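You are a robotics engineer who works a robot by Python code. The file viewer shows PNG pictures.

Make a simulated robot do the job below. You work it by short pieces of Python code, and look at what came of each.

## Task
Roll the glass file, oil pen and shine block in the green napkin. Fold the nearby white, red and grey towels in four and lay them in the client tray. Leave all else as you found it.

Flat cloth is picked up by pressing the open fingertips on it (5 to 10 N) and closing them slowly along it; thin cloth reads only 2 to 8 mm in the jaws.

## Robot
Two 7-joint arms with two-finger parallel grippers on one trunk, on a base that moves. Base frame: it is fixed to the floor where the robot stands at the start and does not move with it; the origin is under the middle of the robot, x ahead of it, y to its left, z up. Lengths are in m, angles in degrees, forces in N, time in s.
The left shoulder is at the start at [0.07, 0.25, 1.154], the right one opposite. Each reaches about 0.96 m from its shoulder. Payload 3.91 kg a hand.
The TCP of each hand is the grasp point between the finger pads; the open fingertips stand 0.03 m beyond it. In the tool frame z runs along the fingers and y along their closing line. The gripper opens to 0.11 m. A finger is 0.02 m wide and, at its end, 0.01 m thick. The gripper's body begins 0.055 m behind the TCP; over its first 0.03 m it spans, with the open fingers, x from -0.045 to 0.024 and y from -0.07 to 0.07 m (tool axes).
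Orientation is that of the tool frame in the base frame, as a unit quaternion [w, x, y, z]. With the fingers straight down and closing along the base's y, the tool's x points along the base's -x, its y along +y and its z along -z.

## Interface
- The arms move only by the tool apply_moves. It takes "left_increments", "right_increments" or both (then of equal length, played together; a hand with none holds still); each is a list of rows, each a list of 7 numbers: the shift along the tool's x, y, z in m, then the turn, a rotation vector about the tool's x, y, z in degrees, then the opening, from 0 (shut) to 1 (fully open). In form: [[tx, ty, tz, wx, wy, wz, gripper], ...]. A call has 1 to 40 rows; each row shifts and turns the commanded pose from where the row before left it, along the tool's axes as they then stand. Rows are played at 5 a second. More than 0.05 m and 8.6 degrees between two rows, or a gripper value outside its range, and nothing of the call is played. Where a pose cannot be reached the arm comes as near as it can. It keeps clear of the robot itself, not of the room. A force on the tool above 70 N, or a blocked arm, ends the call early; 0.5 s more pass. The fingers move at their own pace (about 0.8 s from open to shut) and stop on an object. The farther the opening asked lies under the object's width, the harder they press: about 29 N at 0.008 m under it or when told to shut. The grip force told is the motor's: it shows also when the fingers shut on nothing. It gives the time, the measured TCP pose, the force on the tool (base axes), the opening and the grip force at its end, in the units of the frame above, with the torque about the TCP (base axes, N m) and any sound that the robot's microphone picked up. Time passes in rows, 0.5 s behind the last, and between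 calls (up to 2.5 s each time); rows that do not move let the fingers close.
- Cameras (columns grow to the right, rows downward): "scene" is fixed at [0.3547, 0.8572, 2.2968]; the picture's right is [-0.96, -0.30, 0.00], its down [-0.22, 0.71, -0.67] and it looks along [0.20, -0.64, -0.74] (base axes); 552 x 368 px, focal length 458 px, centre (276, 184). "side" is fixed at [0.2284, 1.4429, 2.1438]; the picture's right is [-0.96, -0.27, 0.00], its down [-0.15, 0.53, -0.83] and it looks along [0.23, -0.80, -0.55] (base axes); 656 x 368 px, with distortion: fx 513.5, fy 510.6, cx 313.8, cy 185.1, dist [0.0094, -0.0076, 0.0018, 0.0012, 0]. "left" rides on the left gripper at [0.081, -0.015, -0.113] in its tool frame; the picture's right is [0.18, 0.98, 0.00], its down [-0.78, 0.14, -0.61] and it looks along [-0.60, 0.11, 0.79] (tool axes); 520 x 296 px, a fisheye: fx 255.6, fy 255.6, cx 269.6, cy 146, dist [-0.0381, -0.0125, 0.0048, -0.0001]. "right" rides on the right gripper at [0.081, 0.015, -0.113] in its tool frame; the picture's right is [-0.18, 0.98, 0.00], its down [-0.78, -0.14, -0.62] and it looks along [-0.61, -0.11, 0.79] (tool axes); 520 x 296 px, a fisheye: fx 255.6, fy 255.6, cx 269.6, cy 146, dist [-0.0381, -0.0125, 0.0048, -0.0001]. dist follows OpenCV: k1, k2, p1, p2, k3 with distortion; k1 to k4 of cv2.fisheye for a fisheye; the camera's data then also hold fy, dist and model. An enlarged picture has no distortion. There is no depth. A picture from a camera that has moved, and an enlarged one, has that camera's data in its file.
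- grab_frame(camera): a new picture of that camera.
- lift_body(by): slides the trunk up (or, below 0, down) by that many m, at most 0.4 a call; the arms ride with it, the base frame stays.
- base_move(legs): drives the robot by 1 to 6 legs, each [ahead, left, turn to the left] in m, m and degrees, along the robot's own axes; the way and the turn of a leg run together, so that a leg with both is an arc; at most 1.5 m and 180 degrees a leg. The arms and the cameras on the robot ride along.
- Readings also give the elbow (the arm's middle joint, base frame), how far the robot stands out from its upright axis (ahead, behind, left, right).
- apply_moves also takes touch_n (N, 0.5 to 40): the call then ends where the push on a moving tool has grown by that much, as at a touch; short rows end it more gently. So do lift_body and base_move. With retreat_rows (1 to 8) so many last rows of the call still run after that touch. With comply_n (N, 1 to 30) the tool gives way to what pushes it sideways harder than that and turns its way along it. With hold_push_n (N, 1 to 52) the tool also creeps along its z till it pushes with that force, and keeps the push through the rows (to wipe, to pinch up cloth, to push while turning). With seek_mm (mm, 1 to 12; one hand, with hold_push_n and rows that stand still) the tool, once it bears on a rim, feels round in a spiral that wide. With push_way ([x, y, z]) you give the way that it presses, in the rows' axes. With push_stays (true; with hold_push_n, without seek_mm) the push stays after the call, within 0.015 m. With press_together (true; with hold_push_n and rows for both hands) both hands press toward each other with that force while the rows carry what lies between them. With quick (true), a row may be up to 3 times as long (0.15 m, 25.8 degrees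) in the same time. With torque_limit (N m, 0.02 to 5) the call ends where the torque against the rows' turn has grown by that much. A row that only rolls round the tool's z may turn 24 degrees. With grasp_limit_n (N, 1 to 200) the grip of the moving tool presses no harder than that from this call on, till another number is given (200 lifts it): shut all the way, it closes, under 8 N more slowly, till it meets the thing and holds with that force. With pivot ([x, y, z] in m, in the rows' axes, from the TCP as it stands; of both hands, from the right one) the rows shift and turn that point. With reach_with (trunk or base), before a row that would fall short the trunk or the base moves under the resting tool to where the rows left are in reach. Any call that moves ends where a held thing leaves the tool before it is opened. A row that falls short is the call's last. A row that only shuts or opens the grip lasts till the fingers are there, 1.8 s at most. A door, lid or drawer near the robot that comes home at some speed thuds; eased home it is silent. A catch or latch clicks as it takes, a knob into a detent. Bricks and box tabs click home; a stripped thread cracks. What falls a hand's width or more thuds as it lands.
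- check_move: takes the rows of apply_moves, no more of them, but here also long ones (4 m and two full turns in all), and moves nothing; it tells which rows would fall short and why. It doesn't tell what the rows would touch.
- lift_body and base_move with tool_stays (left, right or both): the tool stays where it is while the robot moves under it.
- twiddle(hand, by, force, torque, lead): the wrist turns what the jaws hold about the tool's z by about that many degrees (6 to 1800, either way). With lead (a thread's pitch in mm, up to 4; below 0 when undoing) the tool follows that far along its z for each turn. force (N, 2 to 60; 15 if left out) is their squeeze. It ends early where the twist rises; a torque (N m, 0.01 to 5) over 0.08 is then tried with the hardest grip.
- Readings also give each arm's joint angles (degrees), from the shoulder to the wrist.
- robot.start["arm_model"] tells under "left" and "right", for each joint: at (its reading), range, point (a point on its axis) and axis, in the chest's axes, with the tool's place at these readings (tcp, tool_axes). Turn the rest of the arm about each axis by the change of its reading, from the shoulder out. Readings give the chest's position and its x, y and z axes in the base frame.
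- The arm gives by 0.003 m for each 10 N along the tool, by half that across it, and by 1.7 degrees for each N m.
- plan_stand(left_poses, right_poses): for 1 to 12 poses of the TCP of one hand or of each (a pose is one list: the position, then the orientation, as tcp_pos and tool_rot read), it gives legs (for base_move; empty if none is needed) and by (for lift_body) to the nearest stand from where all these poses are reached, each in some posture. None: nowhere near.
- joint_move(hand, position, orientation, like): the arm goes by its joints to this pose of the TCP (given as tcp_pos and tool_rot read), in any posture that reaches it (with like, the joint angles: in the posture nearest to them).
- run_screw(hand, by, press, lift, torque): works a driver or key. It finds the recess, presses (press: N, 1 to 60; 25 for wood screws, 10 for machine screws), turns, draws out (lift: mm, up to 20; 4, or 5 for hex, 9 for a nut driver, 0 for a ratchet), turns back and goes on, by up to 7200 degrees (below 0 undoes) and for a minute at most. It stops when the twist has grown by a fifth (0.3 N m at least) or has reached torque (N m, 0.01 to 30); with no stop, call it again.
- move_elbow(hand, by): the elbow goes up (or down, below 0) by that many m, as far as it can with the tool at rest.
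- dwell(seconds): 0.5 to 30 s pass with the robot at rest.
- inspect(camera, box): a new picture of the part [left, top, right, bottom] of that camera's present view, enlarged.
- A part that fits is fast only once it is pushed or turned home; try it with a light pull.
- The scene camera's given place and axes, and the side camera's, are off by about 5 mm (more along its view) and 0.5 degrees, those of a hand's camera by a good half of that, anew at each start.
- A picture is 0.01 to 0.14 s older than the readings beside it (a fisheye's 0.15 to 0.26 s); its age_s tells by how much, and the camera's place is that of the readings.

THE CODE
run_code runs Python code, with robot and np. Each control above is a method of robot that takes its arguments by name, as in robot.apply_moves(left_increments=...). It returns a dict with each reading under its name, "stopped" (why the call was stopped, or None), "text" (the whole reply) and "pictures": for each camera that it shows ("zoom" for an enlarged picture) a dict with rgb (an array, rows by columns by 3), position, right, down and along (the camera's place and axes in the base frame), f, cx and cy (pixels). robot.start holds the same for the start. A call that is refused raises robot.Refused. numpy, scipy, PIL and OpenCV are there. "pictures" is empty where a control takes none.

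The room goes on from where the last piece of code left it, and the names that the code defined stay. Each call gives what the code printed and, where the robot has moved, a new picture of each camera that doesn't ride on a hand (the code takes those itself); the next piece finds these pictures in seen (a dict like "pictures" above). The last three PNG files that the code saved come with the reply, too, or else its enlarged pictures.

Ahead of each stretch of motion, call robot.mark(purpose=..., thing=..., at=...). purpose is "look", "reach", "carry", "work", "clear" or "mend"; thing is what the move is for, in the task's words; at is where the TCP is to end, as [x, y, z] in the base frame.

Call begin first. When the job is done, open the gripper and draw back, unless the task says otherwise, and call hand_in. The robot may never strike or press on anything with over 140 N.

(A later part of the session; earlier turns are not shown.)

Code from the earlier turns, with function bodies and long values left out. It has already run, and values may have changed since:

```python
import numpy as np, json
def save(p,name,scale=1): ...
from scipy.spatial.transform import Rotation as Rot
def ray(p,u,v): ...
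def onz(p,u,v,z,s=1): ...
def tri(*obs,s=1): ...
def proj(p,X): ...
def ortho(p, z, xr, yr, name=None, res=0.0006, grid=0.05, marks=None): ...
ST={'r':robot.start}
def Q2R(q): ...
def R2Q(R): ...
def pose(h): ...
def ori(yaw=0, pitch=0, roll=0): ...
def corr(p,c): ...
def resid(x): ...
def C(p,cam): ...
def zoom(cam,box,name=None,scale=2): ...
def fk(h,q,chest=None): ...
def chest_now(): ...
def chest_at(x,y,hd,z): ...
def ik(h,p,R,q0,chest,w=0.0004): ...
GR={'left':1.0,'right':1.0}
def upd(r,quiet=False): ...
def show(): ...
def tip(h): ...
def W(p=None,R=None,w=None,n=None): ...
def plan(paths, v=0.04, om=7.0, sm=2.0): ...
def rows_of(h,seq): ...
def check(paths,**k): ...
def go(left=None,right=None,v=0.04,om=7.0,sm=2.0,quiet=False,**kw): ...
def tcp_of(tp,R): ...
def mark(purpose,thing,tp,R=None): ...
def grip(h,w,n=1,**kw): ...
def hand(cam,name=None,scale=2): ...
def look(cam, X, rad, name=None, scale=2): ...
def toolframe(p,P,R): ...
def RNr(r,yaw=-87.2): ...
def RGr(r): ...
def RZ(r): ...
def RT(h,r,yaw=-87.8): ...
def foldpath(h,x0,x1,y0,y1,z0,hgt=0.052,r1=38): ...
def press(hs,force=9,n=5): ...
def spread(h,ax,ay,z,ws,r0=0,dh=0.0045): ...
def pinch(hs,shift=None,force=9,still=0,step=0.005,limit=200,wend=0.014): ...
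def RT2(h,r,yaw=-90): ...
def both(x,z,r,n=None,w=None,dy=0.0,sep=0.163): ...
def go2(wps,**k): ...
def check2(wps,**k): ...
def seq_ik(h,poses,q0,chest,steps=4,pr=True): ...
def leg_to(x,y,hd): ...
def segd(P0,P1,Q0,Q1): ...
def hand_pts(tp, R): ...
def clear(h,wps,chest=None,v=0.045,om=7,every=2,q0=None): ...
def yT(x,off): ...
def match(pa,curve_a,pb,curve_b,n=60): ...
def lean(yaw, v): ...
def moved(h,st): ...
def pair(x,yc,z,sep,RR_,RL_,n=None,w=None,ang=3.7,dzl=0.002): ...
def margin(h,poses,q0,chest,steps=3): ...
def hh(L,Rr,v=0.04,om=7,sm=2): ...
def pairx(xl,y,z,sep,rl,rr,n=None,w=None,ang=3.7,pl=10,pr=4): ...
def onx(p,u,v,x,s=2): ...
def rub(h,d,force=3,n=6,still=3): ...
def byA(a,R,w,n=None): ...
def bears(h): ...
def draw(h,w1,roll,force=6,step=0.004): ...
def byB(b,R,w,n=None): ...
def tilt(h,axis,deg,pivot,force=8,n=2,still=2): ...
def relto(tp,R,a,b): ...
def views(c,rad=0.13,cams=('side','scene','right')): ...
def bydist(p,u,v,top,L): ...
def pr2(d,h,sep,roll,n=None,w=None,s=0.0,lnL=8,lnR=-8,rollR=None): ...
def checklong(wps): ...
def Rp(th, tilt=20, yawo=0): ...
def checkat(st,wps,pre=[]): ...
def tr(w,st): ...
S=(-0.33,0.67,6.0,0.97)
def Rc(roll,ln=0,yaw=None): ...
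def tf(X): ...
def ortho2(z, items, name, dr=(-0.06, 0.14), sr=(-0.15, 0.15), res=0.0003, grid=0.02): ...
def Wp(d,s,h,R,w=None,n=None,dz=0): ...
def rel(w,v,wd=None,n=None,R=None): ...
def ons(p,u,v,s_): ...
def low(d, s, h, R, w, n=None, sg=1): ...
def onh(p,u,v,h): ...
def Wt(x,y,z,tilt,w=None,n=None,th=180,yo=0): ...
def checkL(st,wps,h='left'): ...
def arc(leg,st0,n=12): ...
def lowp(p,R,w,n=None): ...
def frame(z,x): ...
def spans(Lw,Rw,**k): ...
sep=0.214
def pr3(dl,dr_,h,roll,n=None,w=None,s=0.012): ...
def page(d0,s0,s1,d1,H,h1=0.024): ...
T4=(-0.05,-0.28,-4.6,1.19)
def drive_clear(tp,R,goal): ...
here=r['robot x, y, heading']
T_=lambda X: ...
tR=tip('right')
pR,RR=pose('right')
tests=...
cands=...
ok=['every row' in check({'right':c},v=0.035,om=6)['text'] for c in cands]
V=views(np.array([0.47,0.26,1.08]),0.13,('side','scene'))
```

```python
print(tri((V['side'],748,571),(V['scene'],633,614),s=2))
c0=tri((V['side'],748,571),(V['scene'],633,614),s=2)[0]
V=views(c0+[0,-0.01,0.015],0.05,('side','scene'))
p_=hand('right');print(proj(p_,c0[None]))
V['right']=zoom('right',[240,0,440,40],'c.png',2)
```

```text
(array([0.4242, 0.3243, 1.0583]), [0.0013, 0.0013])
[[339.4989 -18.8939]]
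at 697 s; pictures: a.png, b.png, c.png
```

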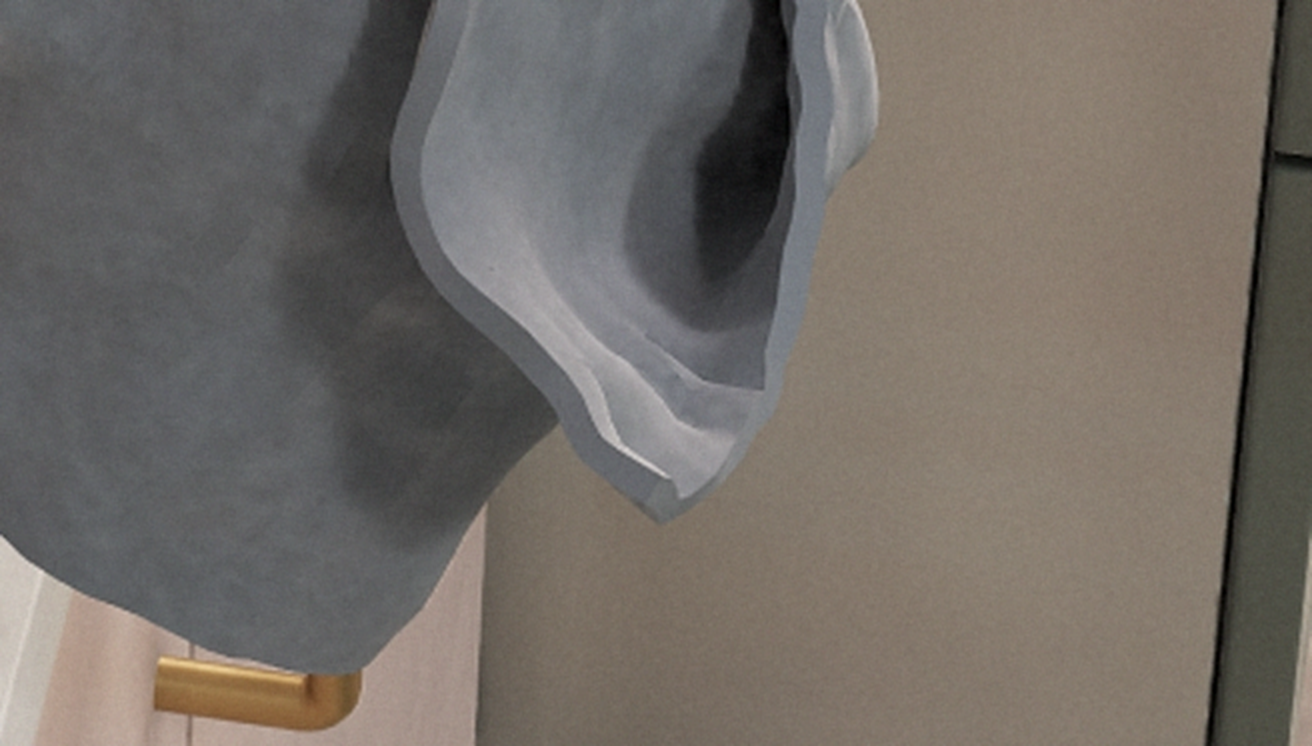

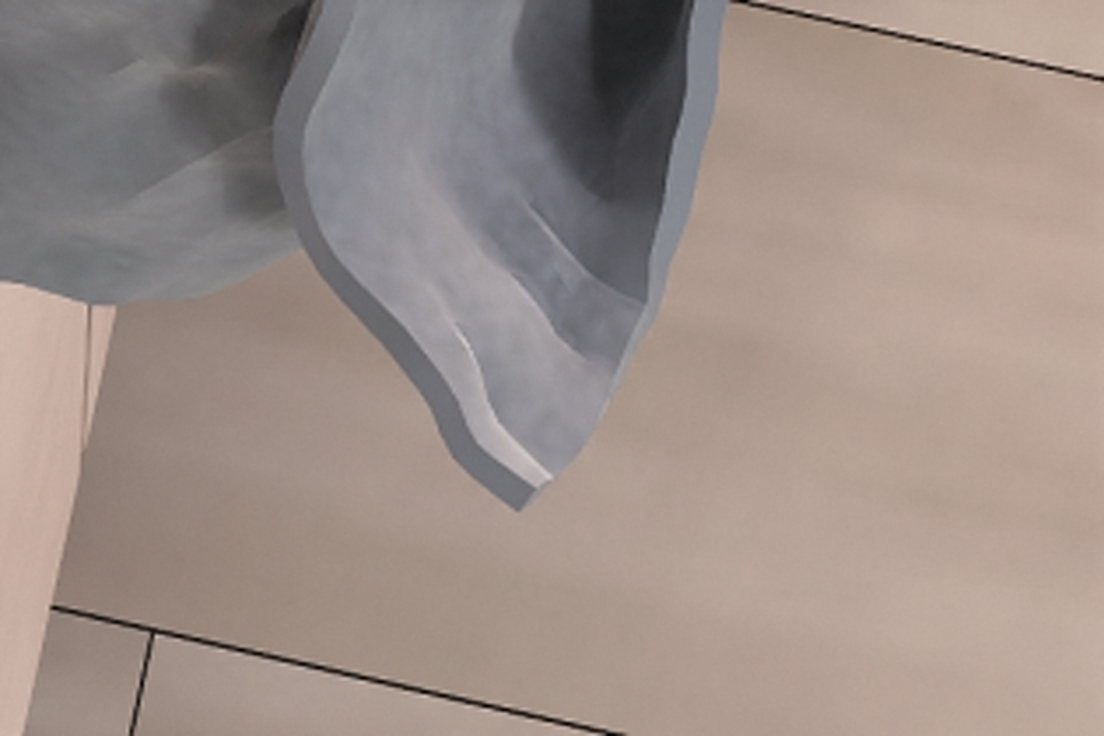

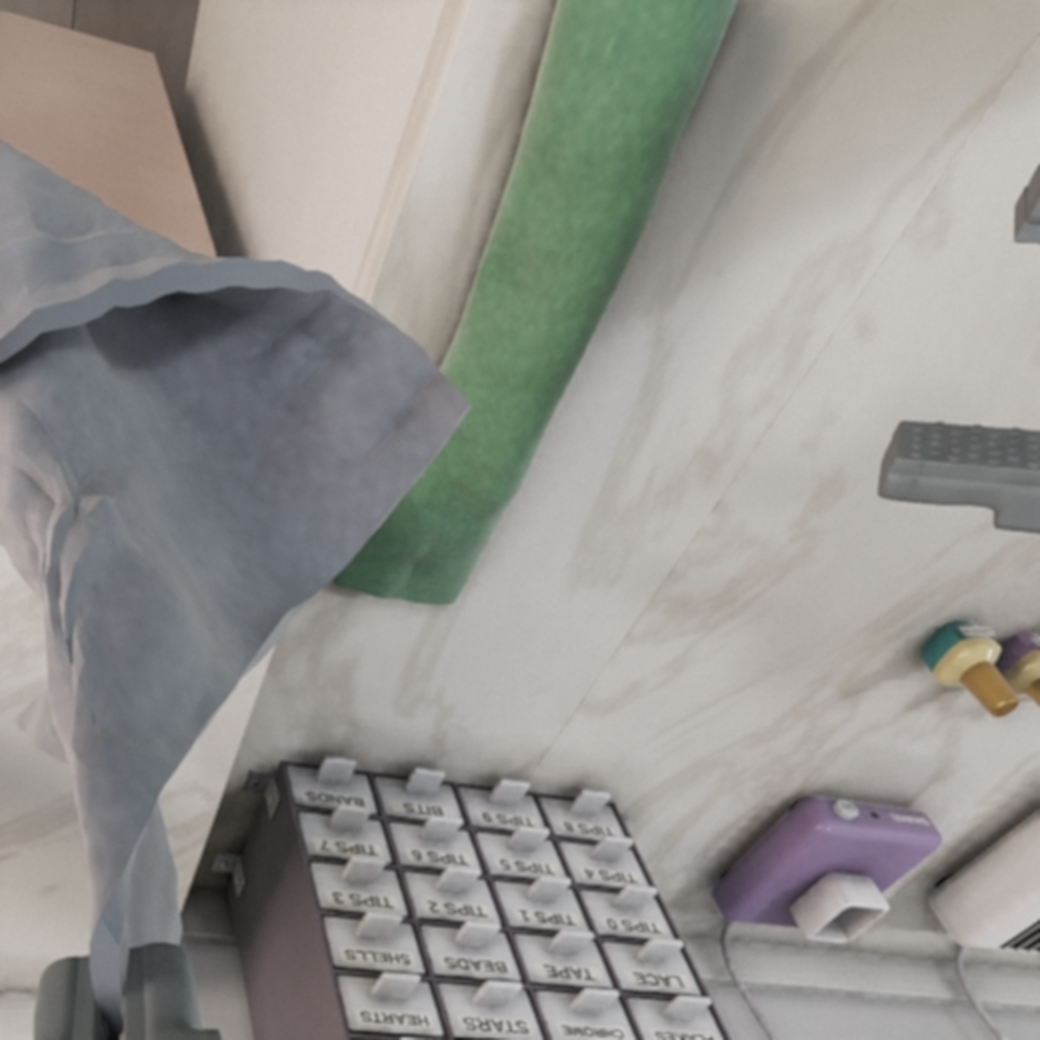

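```python
import inspect as _I
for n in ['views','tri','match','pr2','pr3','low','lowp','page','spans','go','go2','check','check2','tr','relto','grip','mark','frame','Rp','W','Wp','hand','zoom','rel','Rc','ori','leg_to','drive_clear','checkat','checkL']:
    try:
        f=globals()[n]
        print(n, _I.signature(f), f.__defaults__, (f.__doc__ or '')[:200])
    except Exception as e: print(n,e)
print(tip('left'),tip('right'),here,S,T4,sep)
```

```text
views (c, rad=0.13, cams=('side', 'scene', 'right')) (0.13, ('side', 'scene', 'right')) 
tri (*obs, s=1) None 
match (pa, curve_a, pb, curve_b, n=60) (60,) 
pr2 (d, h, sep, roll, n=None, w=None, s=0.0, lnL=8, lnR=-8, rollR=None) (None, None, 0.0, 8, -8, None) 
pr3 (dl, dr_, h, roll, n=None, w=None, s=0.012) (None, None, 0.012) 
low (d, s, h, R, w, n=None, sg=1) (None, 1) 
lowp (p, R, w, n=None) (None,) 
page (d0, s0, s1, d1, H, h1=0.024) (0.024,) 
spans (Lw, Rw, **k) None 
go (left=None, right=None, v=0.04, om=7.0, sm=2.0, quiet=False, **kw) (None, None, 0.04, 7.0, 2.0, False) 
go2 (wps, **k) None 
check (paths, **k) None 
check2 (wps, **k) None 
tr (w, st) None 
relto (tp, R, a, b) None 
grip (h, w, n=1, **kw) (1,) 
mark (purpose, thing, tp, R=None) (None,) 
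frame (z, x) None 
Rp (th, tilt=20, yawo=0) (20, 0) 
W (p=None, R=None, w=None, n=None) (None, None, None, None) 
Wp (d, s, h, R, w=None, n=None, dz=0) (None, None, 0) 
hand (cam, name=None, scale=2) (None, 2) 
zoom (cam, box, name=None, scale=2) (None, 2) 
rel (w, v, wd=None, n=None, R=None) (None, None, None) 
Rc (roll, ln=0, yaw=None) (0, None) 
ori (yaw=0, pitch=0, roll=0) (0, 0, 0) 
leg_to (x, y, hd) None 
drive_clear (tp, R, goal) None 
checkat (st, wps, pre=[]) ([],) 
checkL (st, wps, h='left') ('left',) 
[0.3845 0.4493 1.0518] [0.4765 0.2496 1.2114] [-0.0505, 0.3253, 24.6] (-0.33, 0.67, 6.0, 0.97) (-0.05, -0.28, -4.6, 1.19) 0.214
at 697 s; pictures: none, as the robot has not moved
```

```python
V=views(np.array([0.424,0.324,1.058+0.04]),0.13)
print(type(V), V.keys() if hasattr(V,'keys') else len(V))
```

```text
<class 'dict'> dict_keys(['side', 'scene', 'right'])
at 697 s; pictures: a.png, b.png, c.png
```

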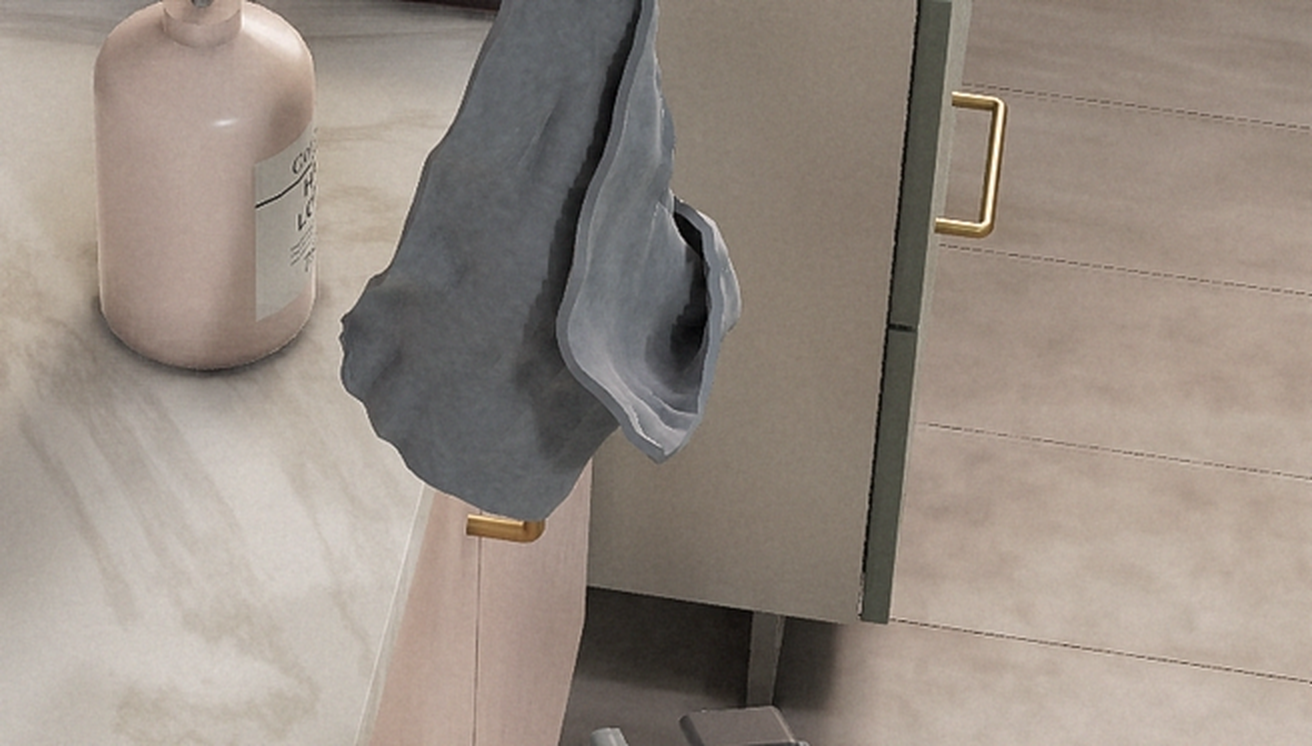

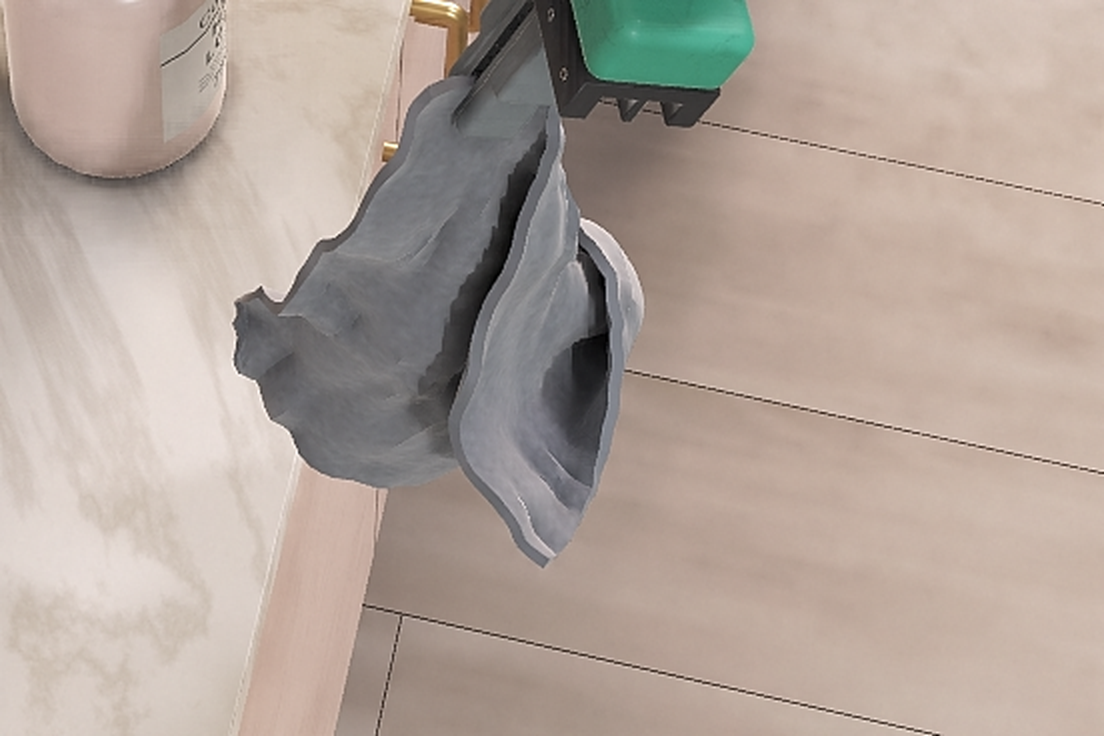

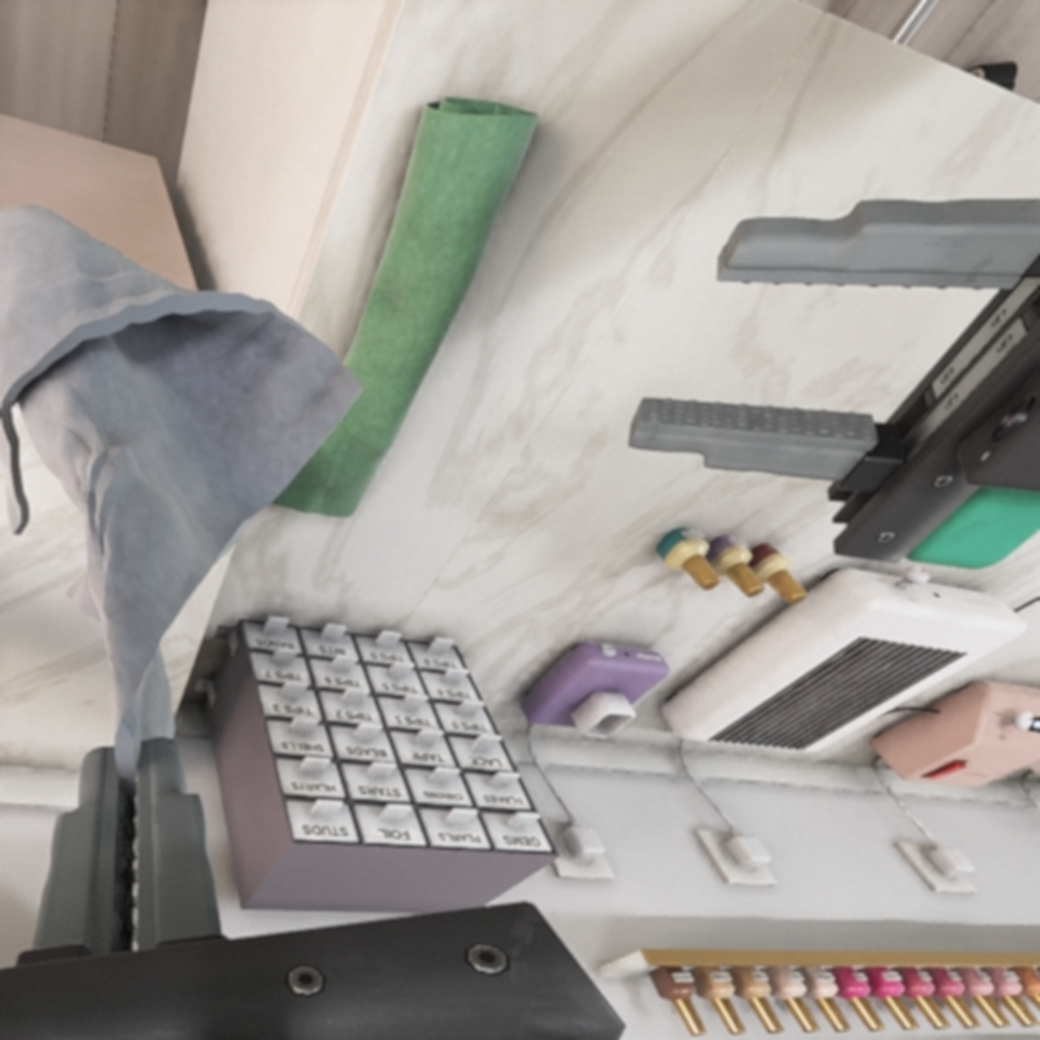

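```python
import dis
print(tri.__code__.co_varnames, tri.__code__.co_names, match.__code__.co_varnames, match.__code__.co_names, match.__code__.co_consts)
dis.dis(tri)
```

```text
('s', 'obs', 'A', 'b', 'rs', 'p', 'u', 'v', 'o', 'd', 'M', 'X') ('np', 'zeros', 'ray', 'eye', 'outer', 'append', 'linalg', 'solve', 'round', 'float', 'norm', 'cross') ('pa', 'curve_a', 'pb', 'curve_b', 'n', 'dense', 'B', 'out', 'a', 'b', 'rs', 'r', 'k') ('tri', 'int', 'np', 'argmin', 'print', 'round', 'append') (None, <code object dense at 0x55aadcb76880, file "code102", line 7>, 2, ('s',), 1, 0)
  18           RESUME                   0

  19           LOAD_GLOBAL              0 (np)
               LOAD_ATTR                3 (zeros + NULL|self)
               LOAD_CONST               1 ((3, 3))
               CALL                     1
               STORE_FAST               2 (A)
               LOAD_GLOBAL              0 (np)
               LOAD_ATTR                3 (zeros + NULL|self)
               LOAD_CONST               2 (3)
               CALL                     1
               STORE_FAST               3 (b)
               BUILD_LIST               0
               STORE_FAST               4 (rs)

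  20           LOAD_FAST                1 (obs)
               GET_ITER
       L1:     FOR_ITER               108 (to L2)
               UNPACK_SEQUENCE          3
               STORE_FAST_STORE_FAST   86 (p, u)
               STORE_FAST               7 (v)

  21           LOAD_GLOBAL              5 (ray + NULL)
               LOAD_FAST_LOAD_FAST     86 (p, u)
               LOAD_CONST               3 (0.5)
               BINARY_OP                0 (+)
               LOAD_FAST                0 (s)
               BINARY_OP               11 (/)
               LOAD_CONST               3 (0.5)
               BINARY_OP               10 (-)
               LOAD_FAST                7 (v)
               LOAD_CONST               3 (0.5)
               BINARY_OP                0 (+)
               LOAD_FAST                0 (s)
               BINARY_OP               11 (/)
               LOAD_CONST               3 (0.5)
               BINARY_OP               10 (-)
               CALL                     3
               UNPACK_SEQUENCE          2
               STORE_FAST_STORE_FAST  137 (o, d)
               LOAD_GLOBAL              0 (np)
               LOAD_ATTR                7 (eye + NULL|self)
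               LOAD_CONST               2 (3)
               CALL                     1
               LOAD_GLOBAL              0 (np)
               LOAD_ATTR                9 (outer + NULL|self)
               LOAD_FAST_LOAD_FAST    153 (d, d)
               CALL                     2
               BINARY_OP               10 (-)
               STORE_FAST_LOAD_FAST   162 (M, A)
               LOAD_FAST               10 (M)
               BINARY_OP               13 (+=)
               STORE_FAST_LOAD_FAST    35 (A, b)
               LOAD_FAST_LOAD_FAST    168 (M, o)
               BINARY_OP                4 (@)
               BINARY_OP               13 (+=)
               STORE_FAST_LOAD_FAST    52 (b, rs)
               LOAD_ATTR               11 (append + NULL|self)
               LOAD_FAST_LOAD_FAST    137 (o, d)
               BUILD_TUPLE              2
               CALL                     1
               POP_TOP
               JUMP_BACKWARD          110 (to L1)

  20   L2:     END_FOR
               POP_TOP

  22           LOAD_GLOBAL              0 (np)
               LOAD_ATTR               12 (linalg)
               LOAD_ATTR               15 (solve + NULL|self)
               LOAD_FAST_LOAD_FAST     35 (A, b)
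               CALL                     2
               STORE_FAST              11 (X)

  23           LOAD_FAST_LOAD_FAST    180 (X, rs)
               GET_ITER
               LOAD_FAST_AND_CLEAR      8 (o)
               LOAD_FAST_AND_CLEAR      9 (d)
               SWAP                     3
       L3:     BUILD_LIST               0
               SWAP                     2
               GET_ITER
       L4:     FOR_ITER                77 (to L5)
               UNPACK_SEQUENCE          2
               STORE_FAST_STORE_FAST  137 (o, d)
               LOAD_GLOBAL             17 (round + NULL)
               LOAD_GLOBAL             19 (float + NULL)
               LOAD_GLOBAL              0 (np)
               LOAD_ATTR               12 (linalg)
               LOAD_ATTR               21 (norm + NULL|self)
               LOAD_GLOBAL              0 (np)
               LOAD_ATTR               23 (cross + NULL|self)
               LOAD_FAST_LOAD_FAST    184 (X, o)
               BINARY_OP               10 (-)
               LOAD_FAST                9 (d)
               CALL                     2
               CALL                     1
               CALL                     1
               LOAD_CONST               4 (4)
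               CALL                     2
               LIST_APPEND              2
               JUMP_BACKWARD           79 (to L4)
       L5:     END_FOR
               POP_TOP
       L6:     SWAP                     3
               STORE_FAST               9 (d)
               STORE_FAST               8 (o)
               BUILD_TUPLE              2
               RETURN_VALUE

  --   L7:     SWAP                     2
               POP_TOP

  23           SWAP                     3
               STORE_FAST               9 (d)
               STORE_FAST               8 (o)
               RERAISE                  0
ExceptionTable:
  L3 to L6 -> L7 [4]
at 697 s; pictures: none, as the robot has not moved
```

```python
print(tri((V['side'],662,462),(V['scene'],546,567),(V['right'],361,387),s=2))
print(tri((V['side'],662,462),(V['right'],361,387),s=2))
print(tri((V['scene'],546,567),(V['right'],361,387),s=2))
rt=[(361,387),(320,445),(275,500),(240,530),(205,580),(165,635),(150,680),(128,730)]
print('top side'); T1=match(V['side'],[(662,458),(630,430),(600,395),(573,365),(563,330),(575,270),(595,185),(620,95),(645,10)],V['right'],rt,n=60) if False else None
def mt(pa,pts,pb,curve):
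    c=np.array(curve,float); D=[]
    for i in range(len(c)-1):
        for t in np.linspace(0,1,30,endpoint=False): D.append(c[i]*(1-t)+c[i+1]*t)
    out=[]
    for a in pts:
        best=None
        for b in D:
            X,r=tri((pa,*a),(pb,*b),s=2)
            if best is None or r[0]<best[0]: best=(r[0],X,b)
        print(a,np.round(best[2]),np.round(best[1],4),best[0]); out.append(best[1])
    return np.array(out)
Ta=mt(V['side'],[(662,458),(630,430),(600,395),(573,365),(563,330),(575,270),(595,185),(620,95)],V['right'],rt)
Tb=mt(V['scene'],[(546,562),(520,535),(490,495),(465,465),(456,425),(470,360),(495,290),(525,210)],V['right'],rt)
ro=[(361,387),(330,350),(295,320),(260,300),(215,298),(160,302),(110,320),(60,350),(10,395)]
Oa=mt(V['side'],[(690,432),(705,395),(712,340),(714,280),(700,230)],V['right'],ro)
Ob=mt(V['scene'],[(575,535),(597,485),(610,420),(617,340),(612,280)],V['right'],ro)
```

```text
(array([0.4238, 0.3299, 1.0655]), [0.0033, 0.0011, 0.0026])
(array([0.4235, 0.3305, 1.0651]), [0.0029, 0.0029])
(array([0.425 , 0.3295, 1.0676]), [0.0008, 0.0008])
top side
(662, 458) [361. 387.] [0.4234 0.3299 1.0664] 0.0026
(630, 430) [342. 414.] [0.4337 0.3254 1.0715] 0.0
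(600, 395) [311. 456.] [0.4463 0.3183 1.0784] 0.0
(573, 365) [282. 491.] [0.4578 0.3114 1.0836] 0.0
(563, 330) [260. 513.] [0.4636 0.3033 1.0916] 0.0
(575, 270) [239. 532.] [0.4626 0.2912 1.1095] 0.0002
(595, 185) [214. 567.] [0.4598 0.2768 1.1377] 0.0
(620, 95) [185. 608.] [0.4552 0.2617 1.1676] 0.0001
(546, 562) [361. 387.] [0.4249 0.3287 1.0692] 0.0004
(520, 535) [338. 420.] [0.4351 0.3241 1.0734] 0.0
(490, 495) [306. 462.] [0.4478 0.3167 1.0804] 0.0002
(465, 465) [281. 493.] [0.4583 0.3107 1.0846] 0.0002
(456, 425) [255. 517.] [0.4645 0.3016 1.0931] 0.0001
(470, 360) [231. 543.] [0.4641 0.2879 1.1149] 0.0
(495, 290) [208. 575.] [0.4601 0.2744 1.1421] 0.0001
(525, 210) [178. 617.] [0.4551 0.2592 1.1724] 0.0001
(690, 432) [265. 303.] [0.4181 0.2928 1.0448] 0.0002
(705, 395) [265. 303.] [0.4143 0.2881 1.0597] 0.0003
(712, 340) [330. 350.] [0.4108 0.3003 1.0973] 0.0
(714, 280) [145. 307.] [0.4201 0.2474 1.0778] 0.0
(700, 230) [ 83. 336.] [0.4292 0.2299 1.085 ] 0.0001
(575, 535) [298. 323.] [0.4194 0.3066 1.0466] 0.0007
(597, 485) [329. 349.] [0.4138 0.3048 1.0855] 0.0
(610, 420) [216. 298.] [0.4161 0.271  1.0647] 0.0
(617, 340) [147. 307.] [0.42   0.2478 1.0777] 0.0001
(612, 280) [ 90. 332.] [0.4266 0.2314 1.088 ] 0.0
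at 697 s; pictures: none, as the robot has not moved
```

```python
A=np.array([0.424,0.330,1.0675])
VL=views(A,0.08,cams=('left',))
for X in [A,[0.435,0.324,1.0727],[0.458,0.311,1.084],[0.4161,0.271,1.0647],[0.42,0.2478,1.0777]]:
    print(X, np.array(proj(VL['left'],np.array(X)))*2)
```

```text
[0.424  0.33   1.0675] [[546.0329 553.5728]]
[0.435, 0.324, 1.0727] [[586.118  586.1767]]
[0.458, 0.311, 1.084] [[659.4885 648.8209]]
[0.4161, 0.271, 1.0647] [[395.9035 497.0842]]
[0.42, 0.2478, 1.0777] [[371.5506 550.721 ]]
at 697 s; pictures: a.png
```

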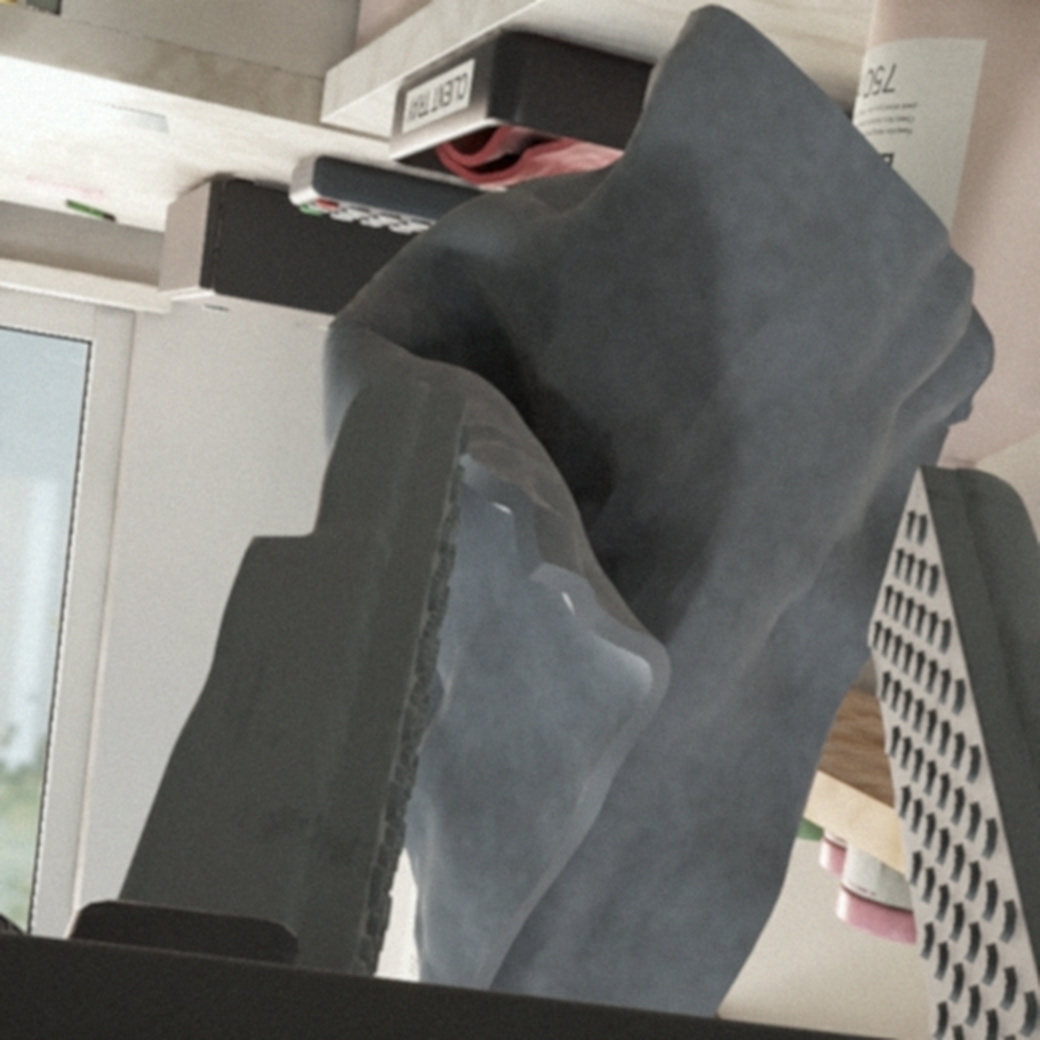

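```python
print(tri((V['side'],662,462),(V['scene'],546,567),(V['right'],361,387),(VL['left'],538,570),s=2))
print(tri((V['right'],361,387),(VL['left'],538,570),s=2))
Oc=mt(VL['left'],[(535,545),(525,510),(500,485),(465,465)],V['right'],ro)
Od=mt(VL['left'],[(535,545),(525,510),(500,485),(465,465)],V['side'],[(662,462),(690,432),(705,395),(712,340),(714,280),(700,230)])
Oe=mt(VL['left'],[(535,545),(525,510),(500,485),(465,465)],V['scene'],[(546,567),(575,535),(597,485),(610,420),(617,340),(612,280)])
Tc=mt(VL['left'],[(575,585),(600,620),(645,645),(660,675),(620,760),(560,870)],V['right'],rt)
```

```text
(array([0.4232, 0.3305, 1.0682]), [0.004, 0.001, 0.0027, 0.0021])
(array([0.4244, 0.3276, 1.0708]), [0.0005, 0.0005])
(535, 545) [352. 376.] [0.4239 0.3247 1.0666] 0.0
(525, 510) [340. 362.] [0.4228 0.321  1.0612] 0.0001
(500, 485) [323. 344.] [0.4204 0.3136 1.0578] 0.0
(465, 465) [ 50. 359.] [0.4471 0.2224 1.0578] 0.0
(535, 545) [662. 462.] [0.4205 0.3325 1.0661] 0.0001
(525, 510) [664. 460.] [0.4208 0.3258 1.0609] 0.0001
(500, 485) [673. 450.] [0.4193 0.3167 1.0577] 0.0001
(465, 465) [687. 435.] [0.4165 0.3057 1.0555] 0.0001
(535, 545) [551. 562.] [0.4231 0.327  1.0664] 0.0001
(525, 510) [556. 556.] [0.4223 0.3223 1.0611] 0.0001
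(500, 485) [567. 544.] [0.4198 0.3154 1.0577] 0.0001
(465, 465) [583. 517.] [0.4171 0.3036 1.0556] 0.0
(575, 585) [345. 410.] [0.4321 0.3253 1.0725] 0.0001
(600, 620) [323. 441.] [0.4406 0.3198 1.0787] 0.0001
(645, 645) [292. 480.] [0.4536 0.3131 1.0832] 0.0
(660, 675) [268. 506.] [0.4615 0.306  1.0896] 0.0
(620, 760) [236. 535.] [0.4635 0.2907 1.1099] 0.0
(560, 870) [213. 568.] [0.4606 0.2768 1.1374] 0.0
at 697 s; pictures: none, as the robot has not moved
```

```python
A=np.array([0.424,0.329,1.0685])
te=np.array([0.80,-0.45,0.39]); oe=np.array([-0.24,-0.86,-0.45])
RA=frame(oe,-te); print(np.round(RA if isinstance(RA,np.ndarray) else RA.as_matrix(),3))
print(type(RA), W(A,RA,0.4), pose('left'))
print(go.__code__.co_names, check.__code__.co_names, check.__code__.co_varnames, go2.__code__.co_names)
print(pr2(-0.04,0.154,0.172,0))
```

```text
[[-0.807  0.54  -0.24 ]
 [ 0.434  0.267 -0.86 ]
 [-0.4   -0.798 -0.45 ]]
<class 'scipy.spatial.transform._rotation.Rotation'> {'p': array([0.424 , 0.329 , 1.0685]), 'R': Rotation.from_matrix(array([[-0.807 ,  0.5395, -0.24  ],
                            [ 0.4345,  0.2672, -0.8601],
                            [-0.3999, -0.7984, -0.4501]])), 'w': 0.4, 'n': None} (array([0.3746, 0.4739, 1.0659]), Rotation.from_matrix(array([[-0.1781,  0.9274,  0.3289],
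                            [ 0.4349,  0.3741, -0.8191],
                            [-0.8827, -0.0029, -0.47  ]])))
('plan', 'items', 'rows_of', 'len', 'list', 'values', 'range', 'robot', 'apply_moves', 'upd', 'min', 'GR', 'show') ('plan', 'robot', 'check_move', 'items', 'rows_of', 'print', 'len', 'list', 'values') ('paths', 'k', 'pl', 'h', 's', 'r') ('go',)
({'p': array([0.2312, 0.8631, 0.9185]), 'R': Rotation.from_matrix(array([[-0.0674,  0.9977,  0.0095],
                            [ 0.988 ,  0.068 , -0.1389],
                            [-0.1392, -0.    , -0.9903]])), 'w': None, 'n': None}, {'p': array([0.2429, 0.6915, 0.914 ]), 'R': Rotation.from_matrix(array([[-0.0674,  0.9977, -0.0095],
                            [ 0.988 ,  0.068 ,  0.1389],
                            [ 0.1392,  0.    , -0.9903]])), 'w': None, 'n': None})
at 697 s; pictures: none, as the robot has not moved
```

```python
print(GR)
gA=A+RA.apply([-0.011,0,0.0205]); preA=gA-RA.apply([0,0,0.055])
print(gA,preA)
print(check({'left':[W(preA,RA,0.036),W(gA,RA,0.03)]}))
print(ST['r'].keys())
```

```text
{'left': 0.36363636363636376, 'right': 0.0}
[0.428  0.3066 1.0637] [0.4412 0.3539 1.0884]
12 rows: every row is in reach
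{'stopped': None, 'text': 'every row is in reach', 'every row is in reach': '', 'pictures': {}}
dict_keys(['stopped', 'text', 't', 'left_tcp_pos', 'left_tool_rot', 'left_wrist_force', 'left_wrist_torque', 'left_gripper_width', 'left_gripper_force', 'left_joint angles', 'left_elbow', 'right_tcp_pos', 'right_tool_rot', 'right_wrist_force', 'right_wrist_torque', 'right_gripper_width', 'right_gripper_force', 'right_joint angles', 'right_elbow', 'trunk travel left (down, up)', 'robot x, y, heading', 'stands out', 'chest position', 'chest axes', 'pictures', 'arm_model', "left joints allow a turn about the tool's z of", "right joints allow a turn about the tool's z of", 'left_mean force', 'right_mean force', 'stopped in row 6 (left hand)', 'stopped in row 3 (left hand)', 'stopped in row 5 (left hand)', 'stopped in row 4 (left hand)', 'left hand out of reach, approached as far as the arm can', 'right hand out of reach, approached as far as the arm can'])
at 697 s; pictures: scene, side
```

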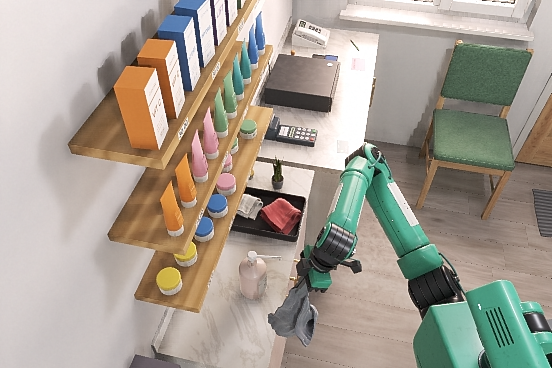

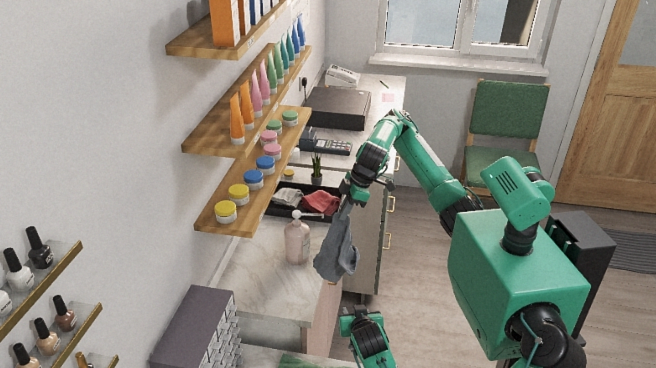

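```python
mark('reach','grey towel',gA,RA)
go(left=[W(preA,RA,0.036)])
V=views(A,0.07,cams=('side','right','left'))
for c in V:
    print(c,np.round(np.array(proj(V[c],np.array([A,gA,tip('left')])))*2))
```

```text
t 699.9 stopped None base [-0.0505, 0.3253, 24.5] chest z 1.1912
left tip [0.4414 0.3534 1.0886] z [-0.24 -0.86 -0.45] y [ 0.54  0.26 -0.8 ] F [0.5, 0.1, 0.0] w 0.0351 gf 0.1 q [61.6, 3.3, -51.5, 87.7, 109.9, -85.0, 10.7] elb [0.2301, 0.738, 1.012]
right tip [0.4764 0.2496 1.2114] z [ 0.34  0.16 -0.93] y [-0.42  0.91  0.  ] F [0.1, 0.1, -0.1] w 0.0029 gf 29.4 q [143.1, 65.1, -107.4, 128.9, -73.3, 90.5, -118.0] elb [0.3719, -0.146, 1.336]
  > left joints allow a turn about the tool's z of: [180.0, -190.0]
side [[668. 377.]
 [671. 311.]
 [551. 368.]]
right [[489. 226.]
 [324. 198.]
 [601. 472.]]
left [[519. 539.]
 [507. 554.]
 [504. 710.]]
at 700 s; pictures: scene, side, a.png, b.png, c.png
```

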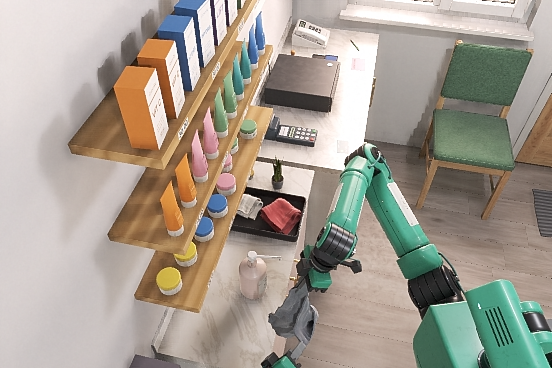

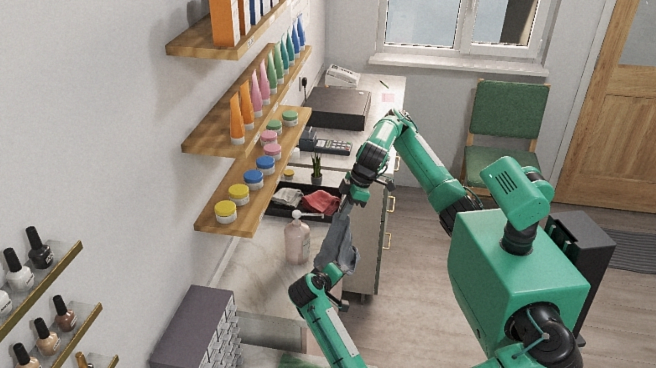

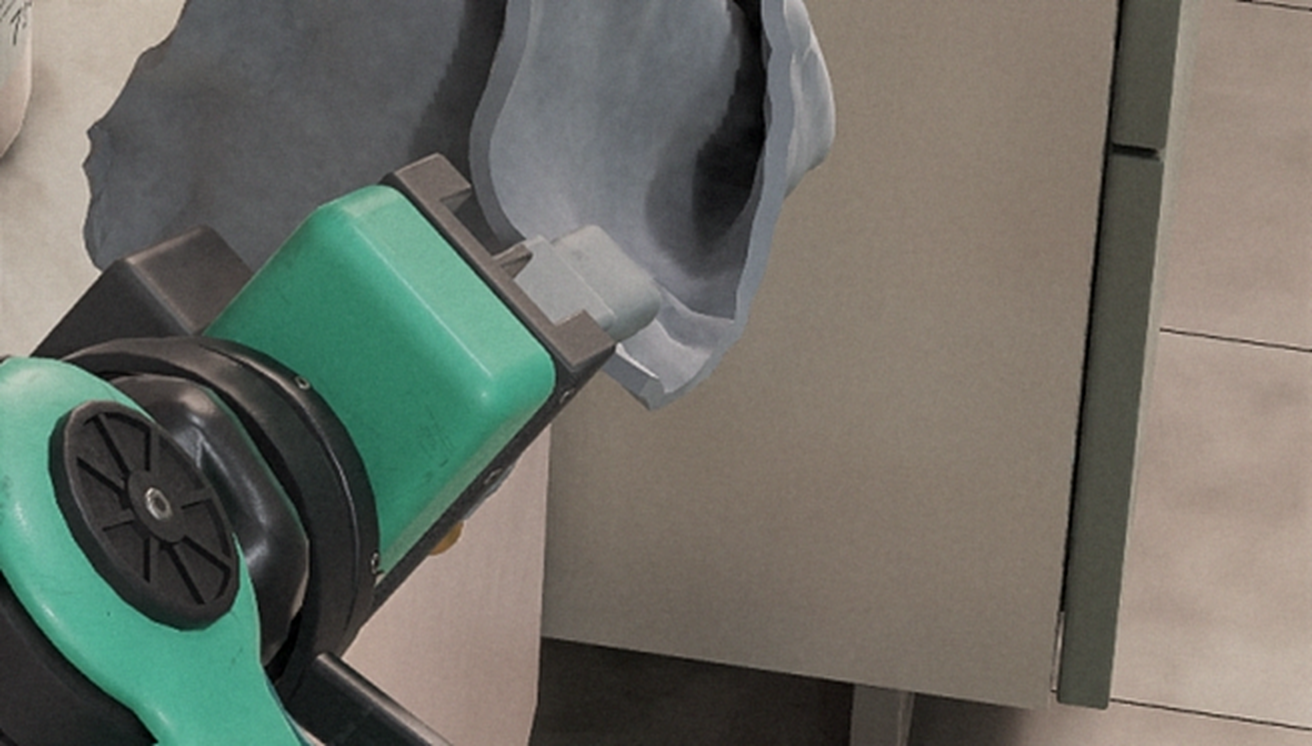

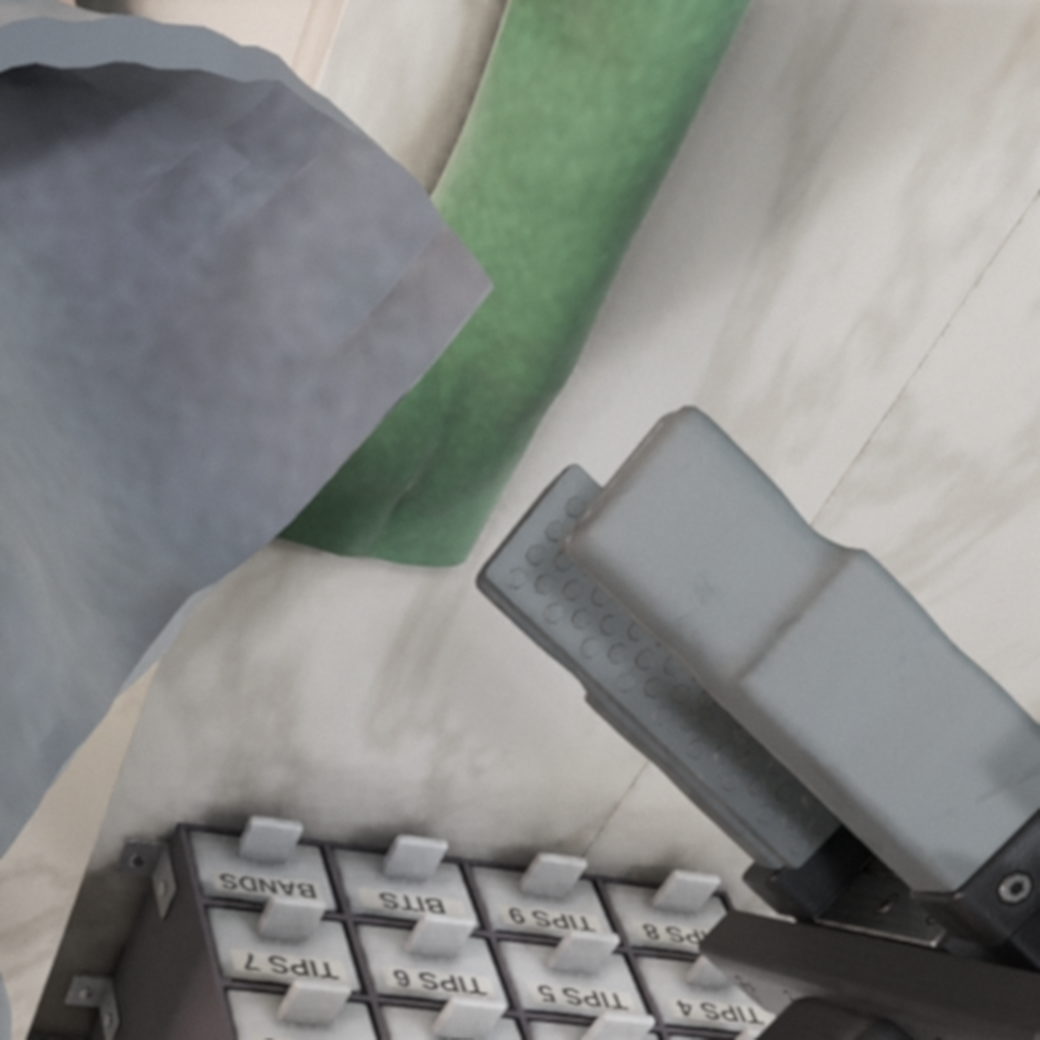

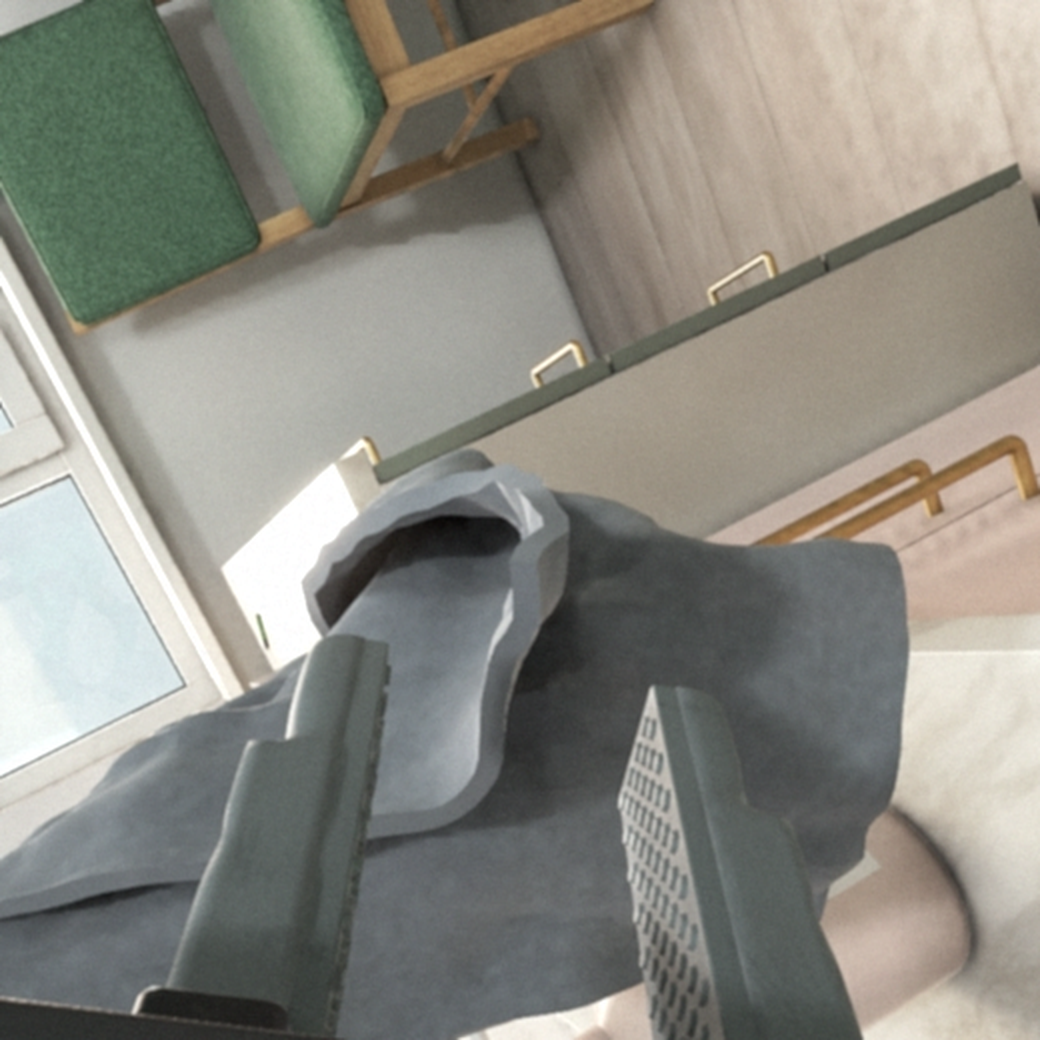

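```python
print(tri((V['right'],492,288),(V['left'],537,552),(V['side'],652,409),s=2))
go(left=[W(gA,RA,0.026)],v=0.02)
V=views(A,0.07,cams=('right','left'))
```

```text
(array([0.4275, 0.3345, 1.0676]), [0.0033, 0.0015, 0.0027])
t 701.4 stopped None base [-0.0505, 0.3253, 24.6] chest z 1.1912
left tip [0.4277 0.3071 1.0637] z [-0.24 -0.86 -0.45] y [ 0.53  0.27 -0.8 ] F [0.8, 0.1, 0.3] w 0.0261 gf 0.1 q [58.9, 0.6, -54.8, 89.8, 105.8, -80.6, 12.8] elb [0.229, 0.7161, 0.995]
right tip [0.4766 0.2495 1.2113] z [ 0.34  0.16 -0.93] y [-0.42  0.91  0.  ] F [0.1, 0.2, -0.1] w 0.0029 gf 29.1 q [143.1, 65.1, -107.5, 128.9, -73.3, 90.5, -118.0] elb [0.3729, -0.146, 1.3359]
  > left joints allow a turn about the tool's z of: [180.0, -190.0]
at 702 s; pictures: scene, side, a.png, b.png
```

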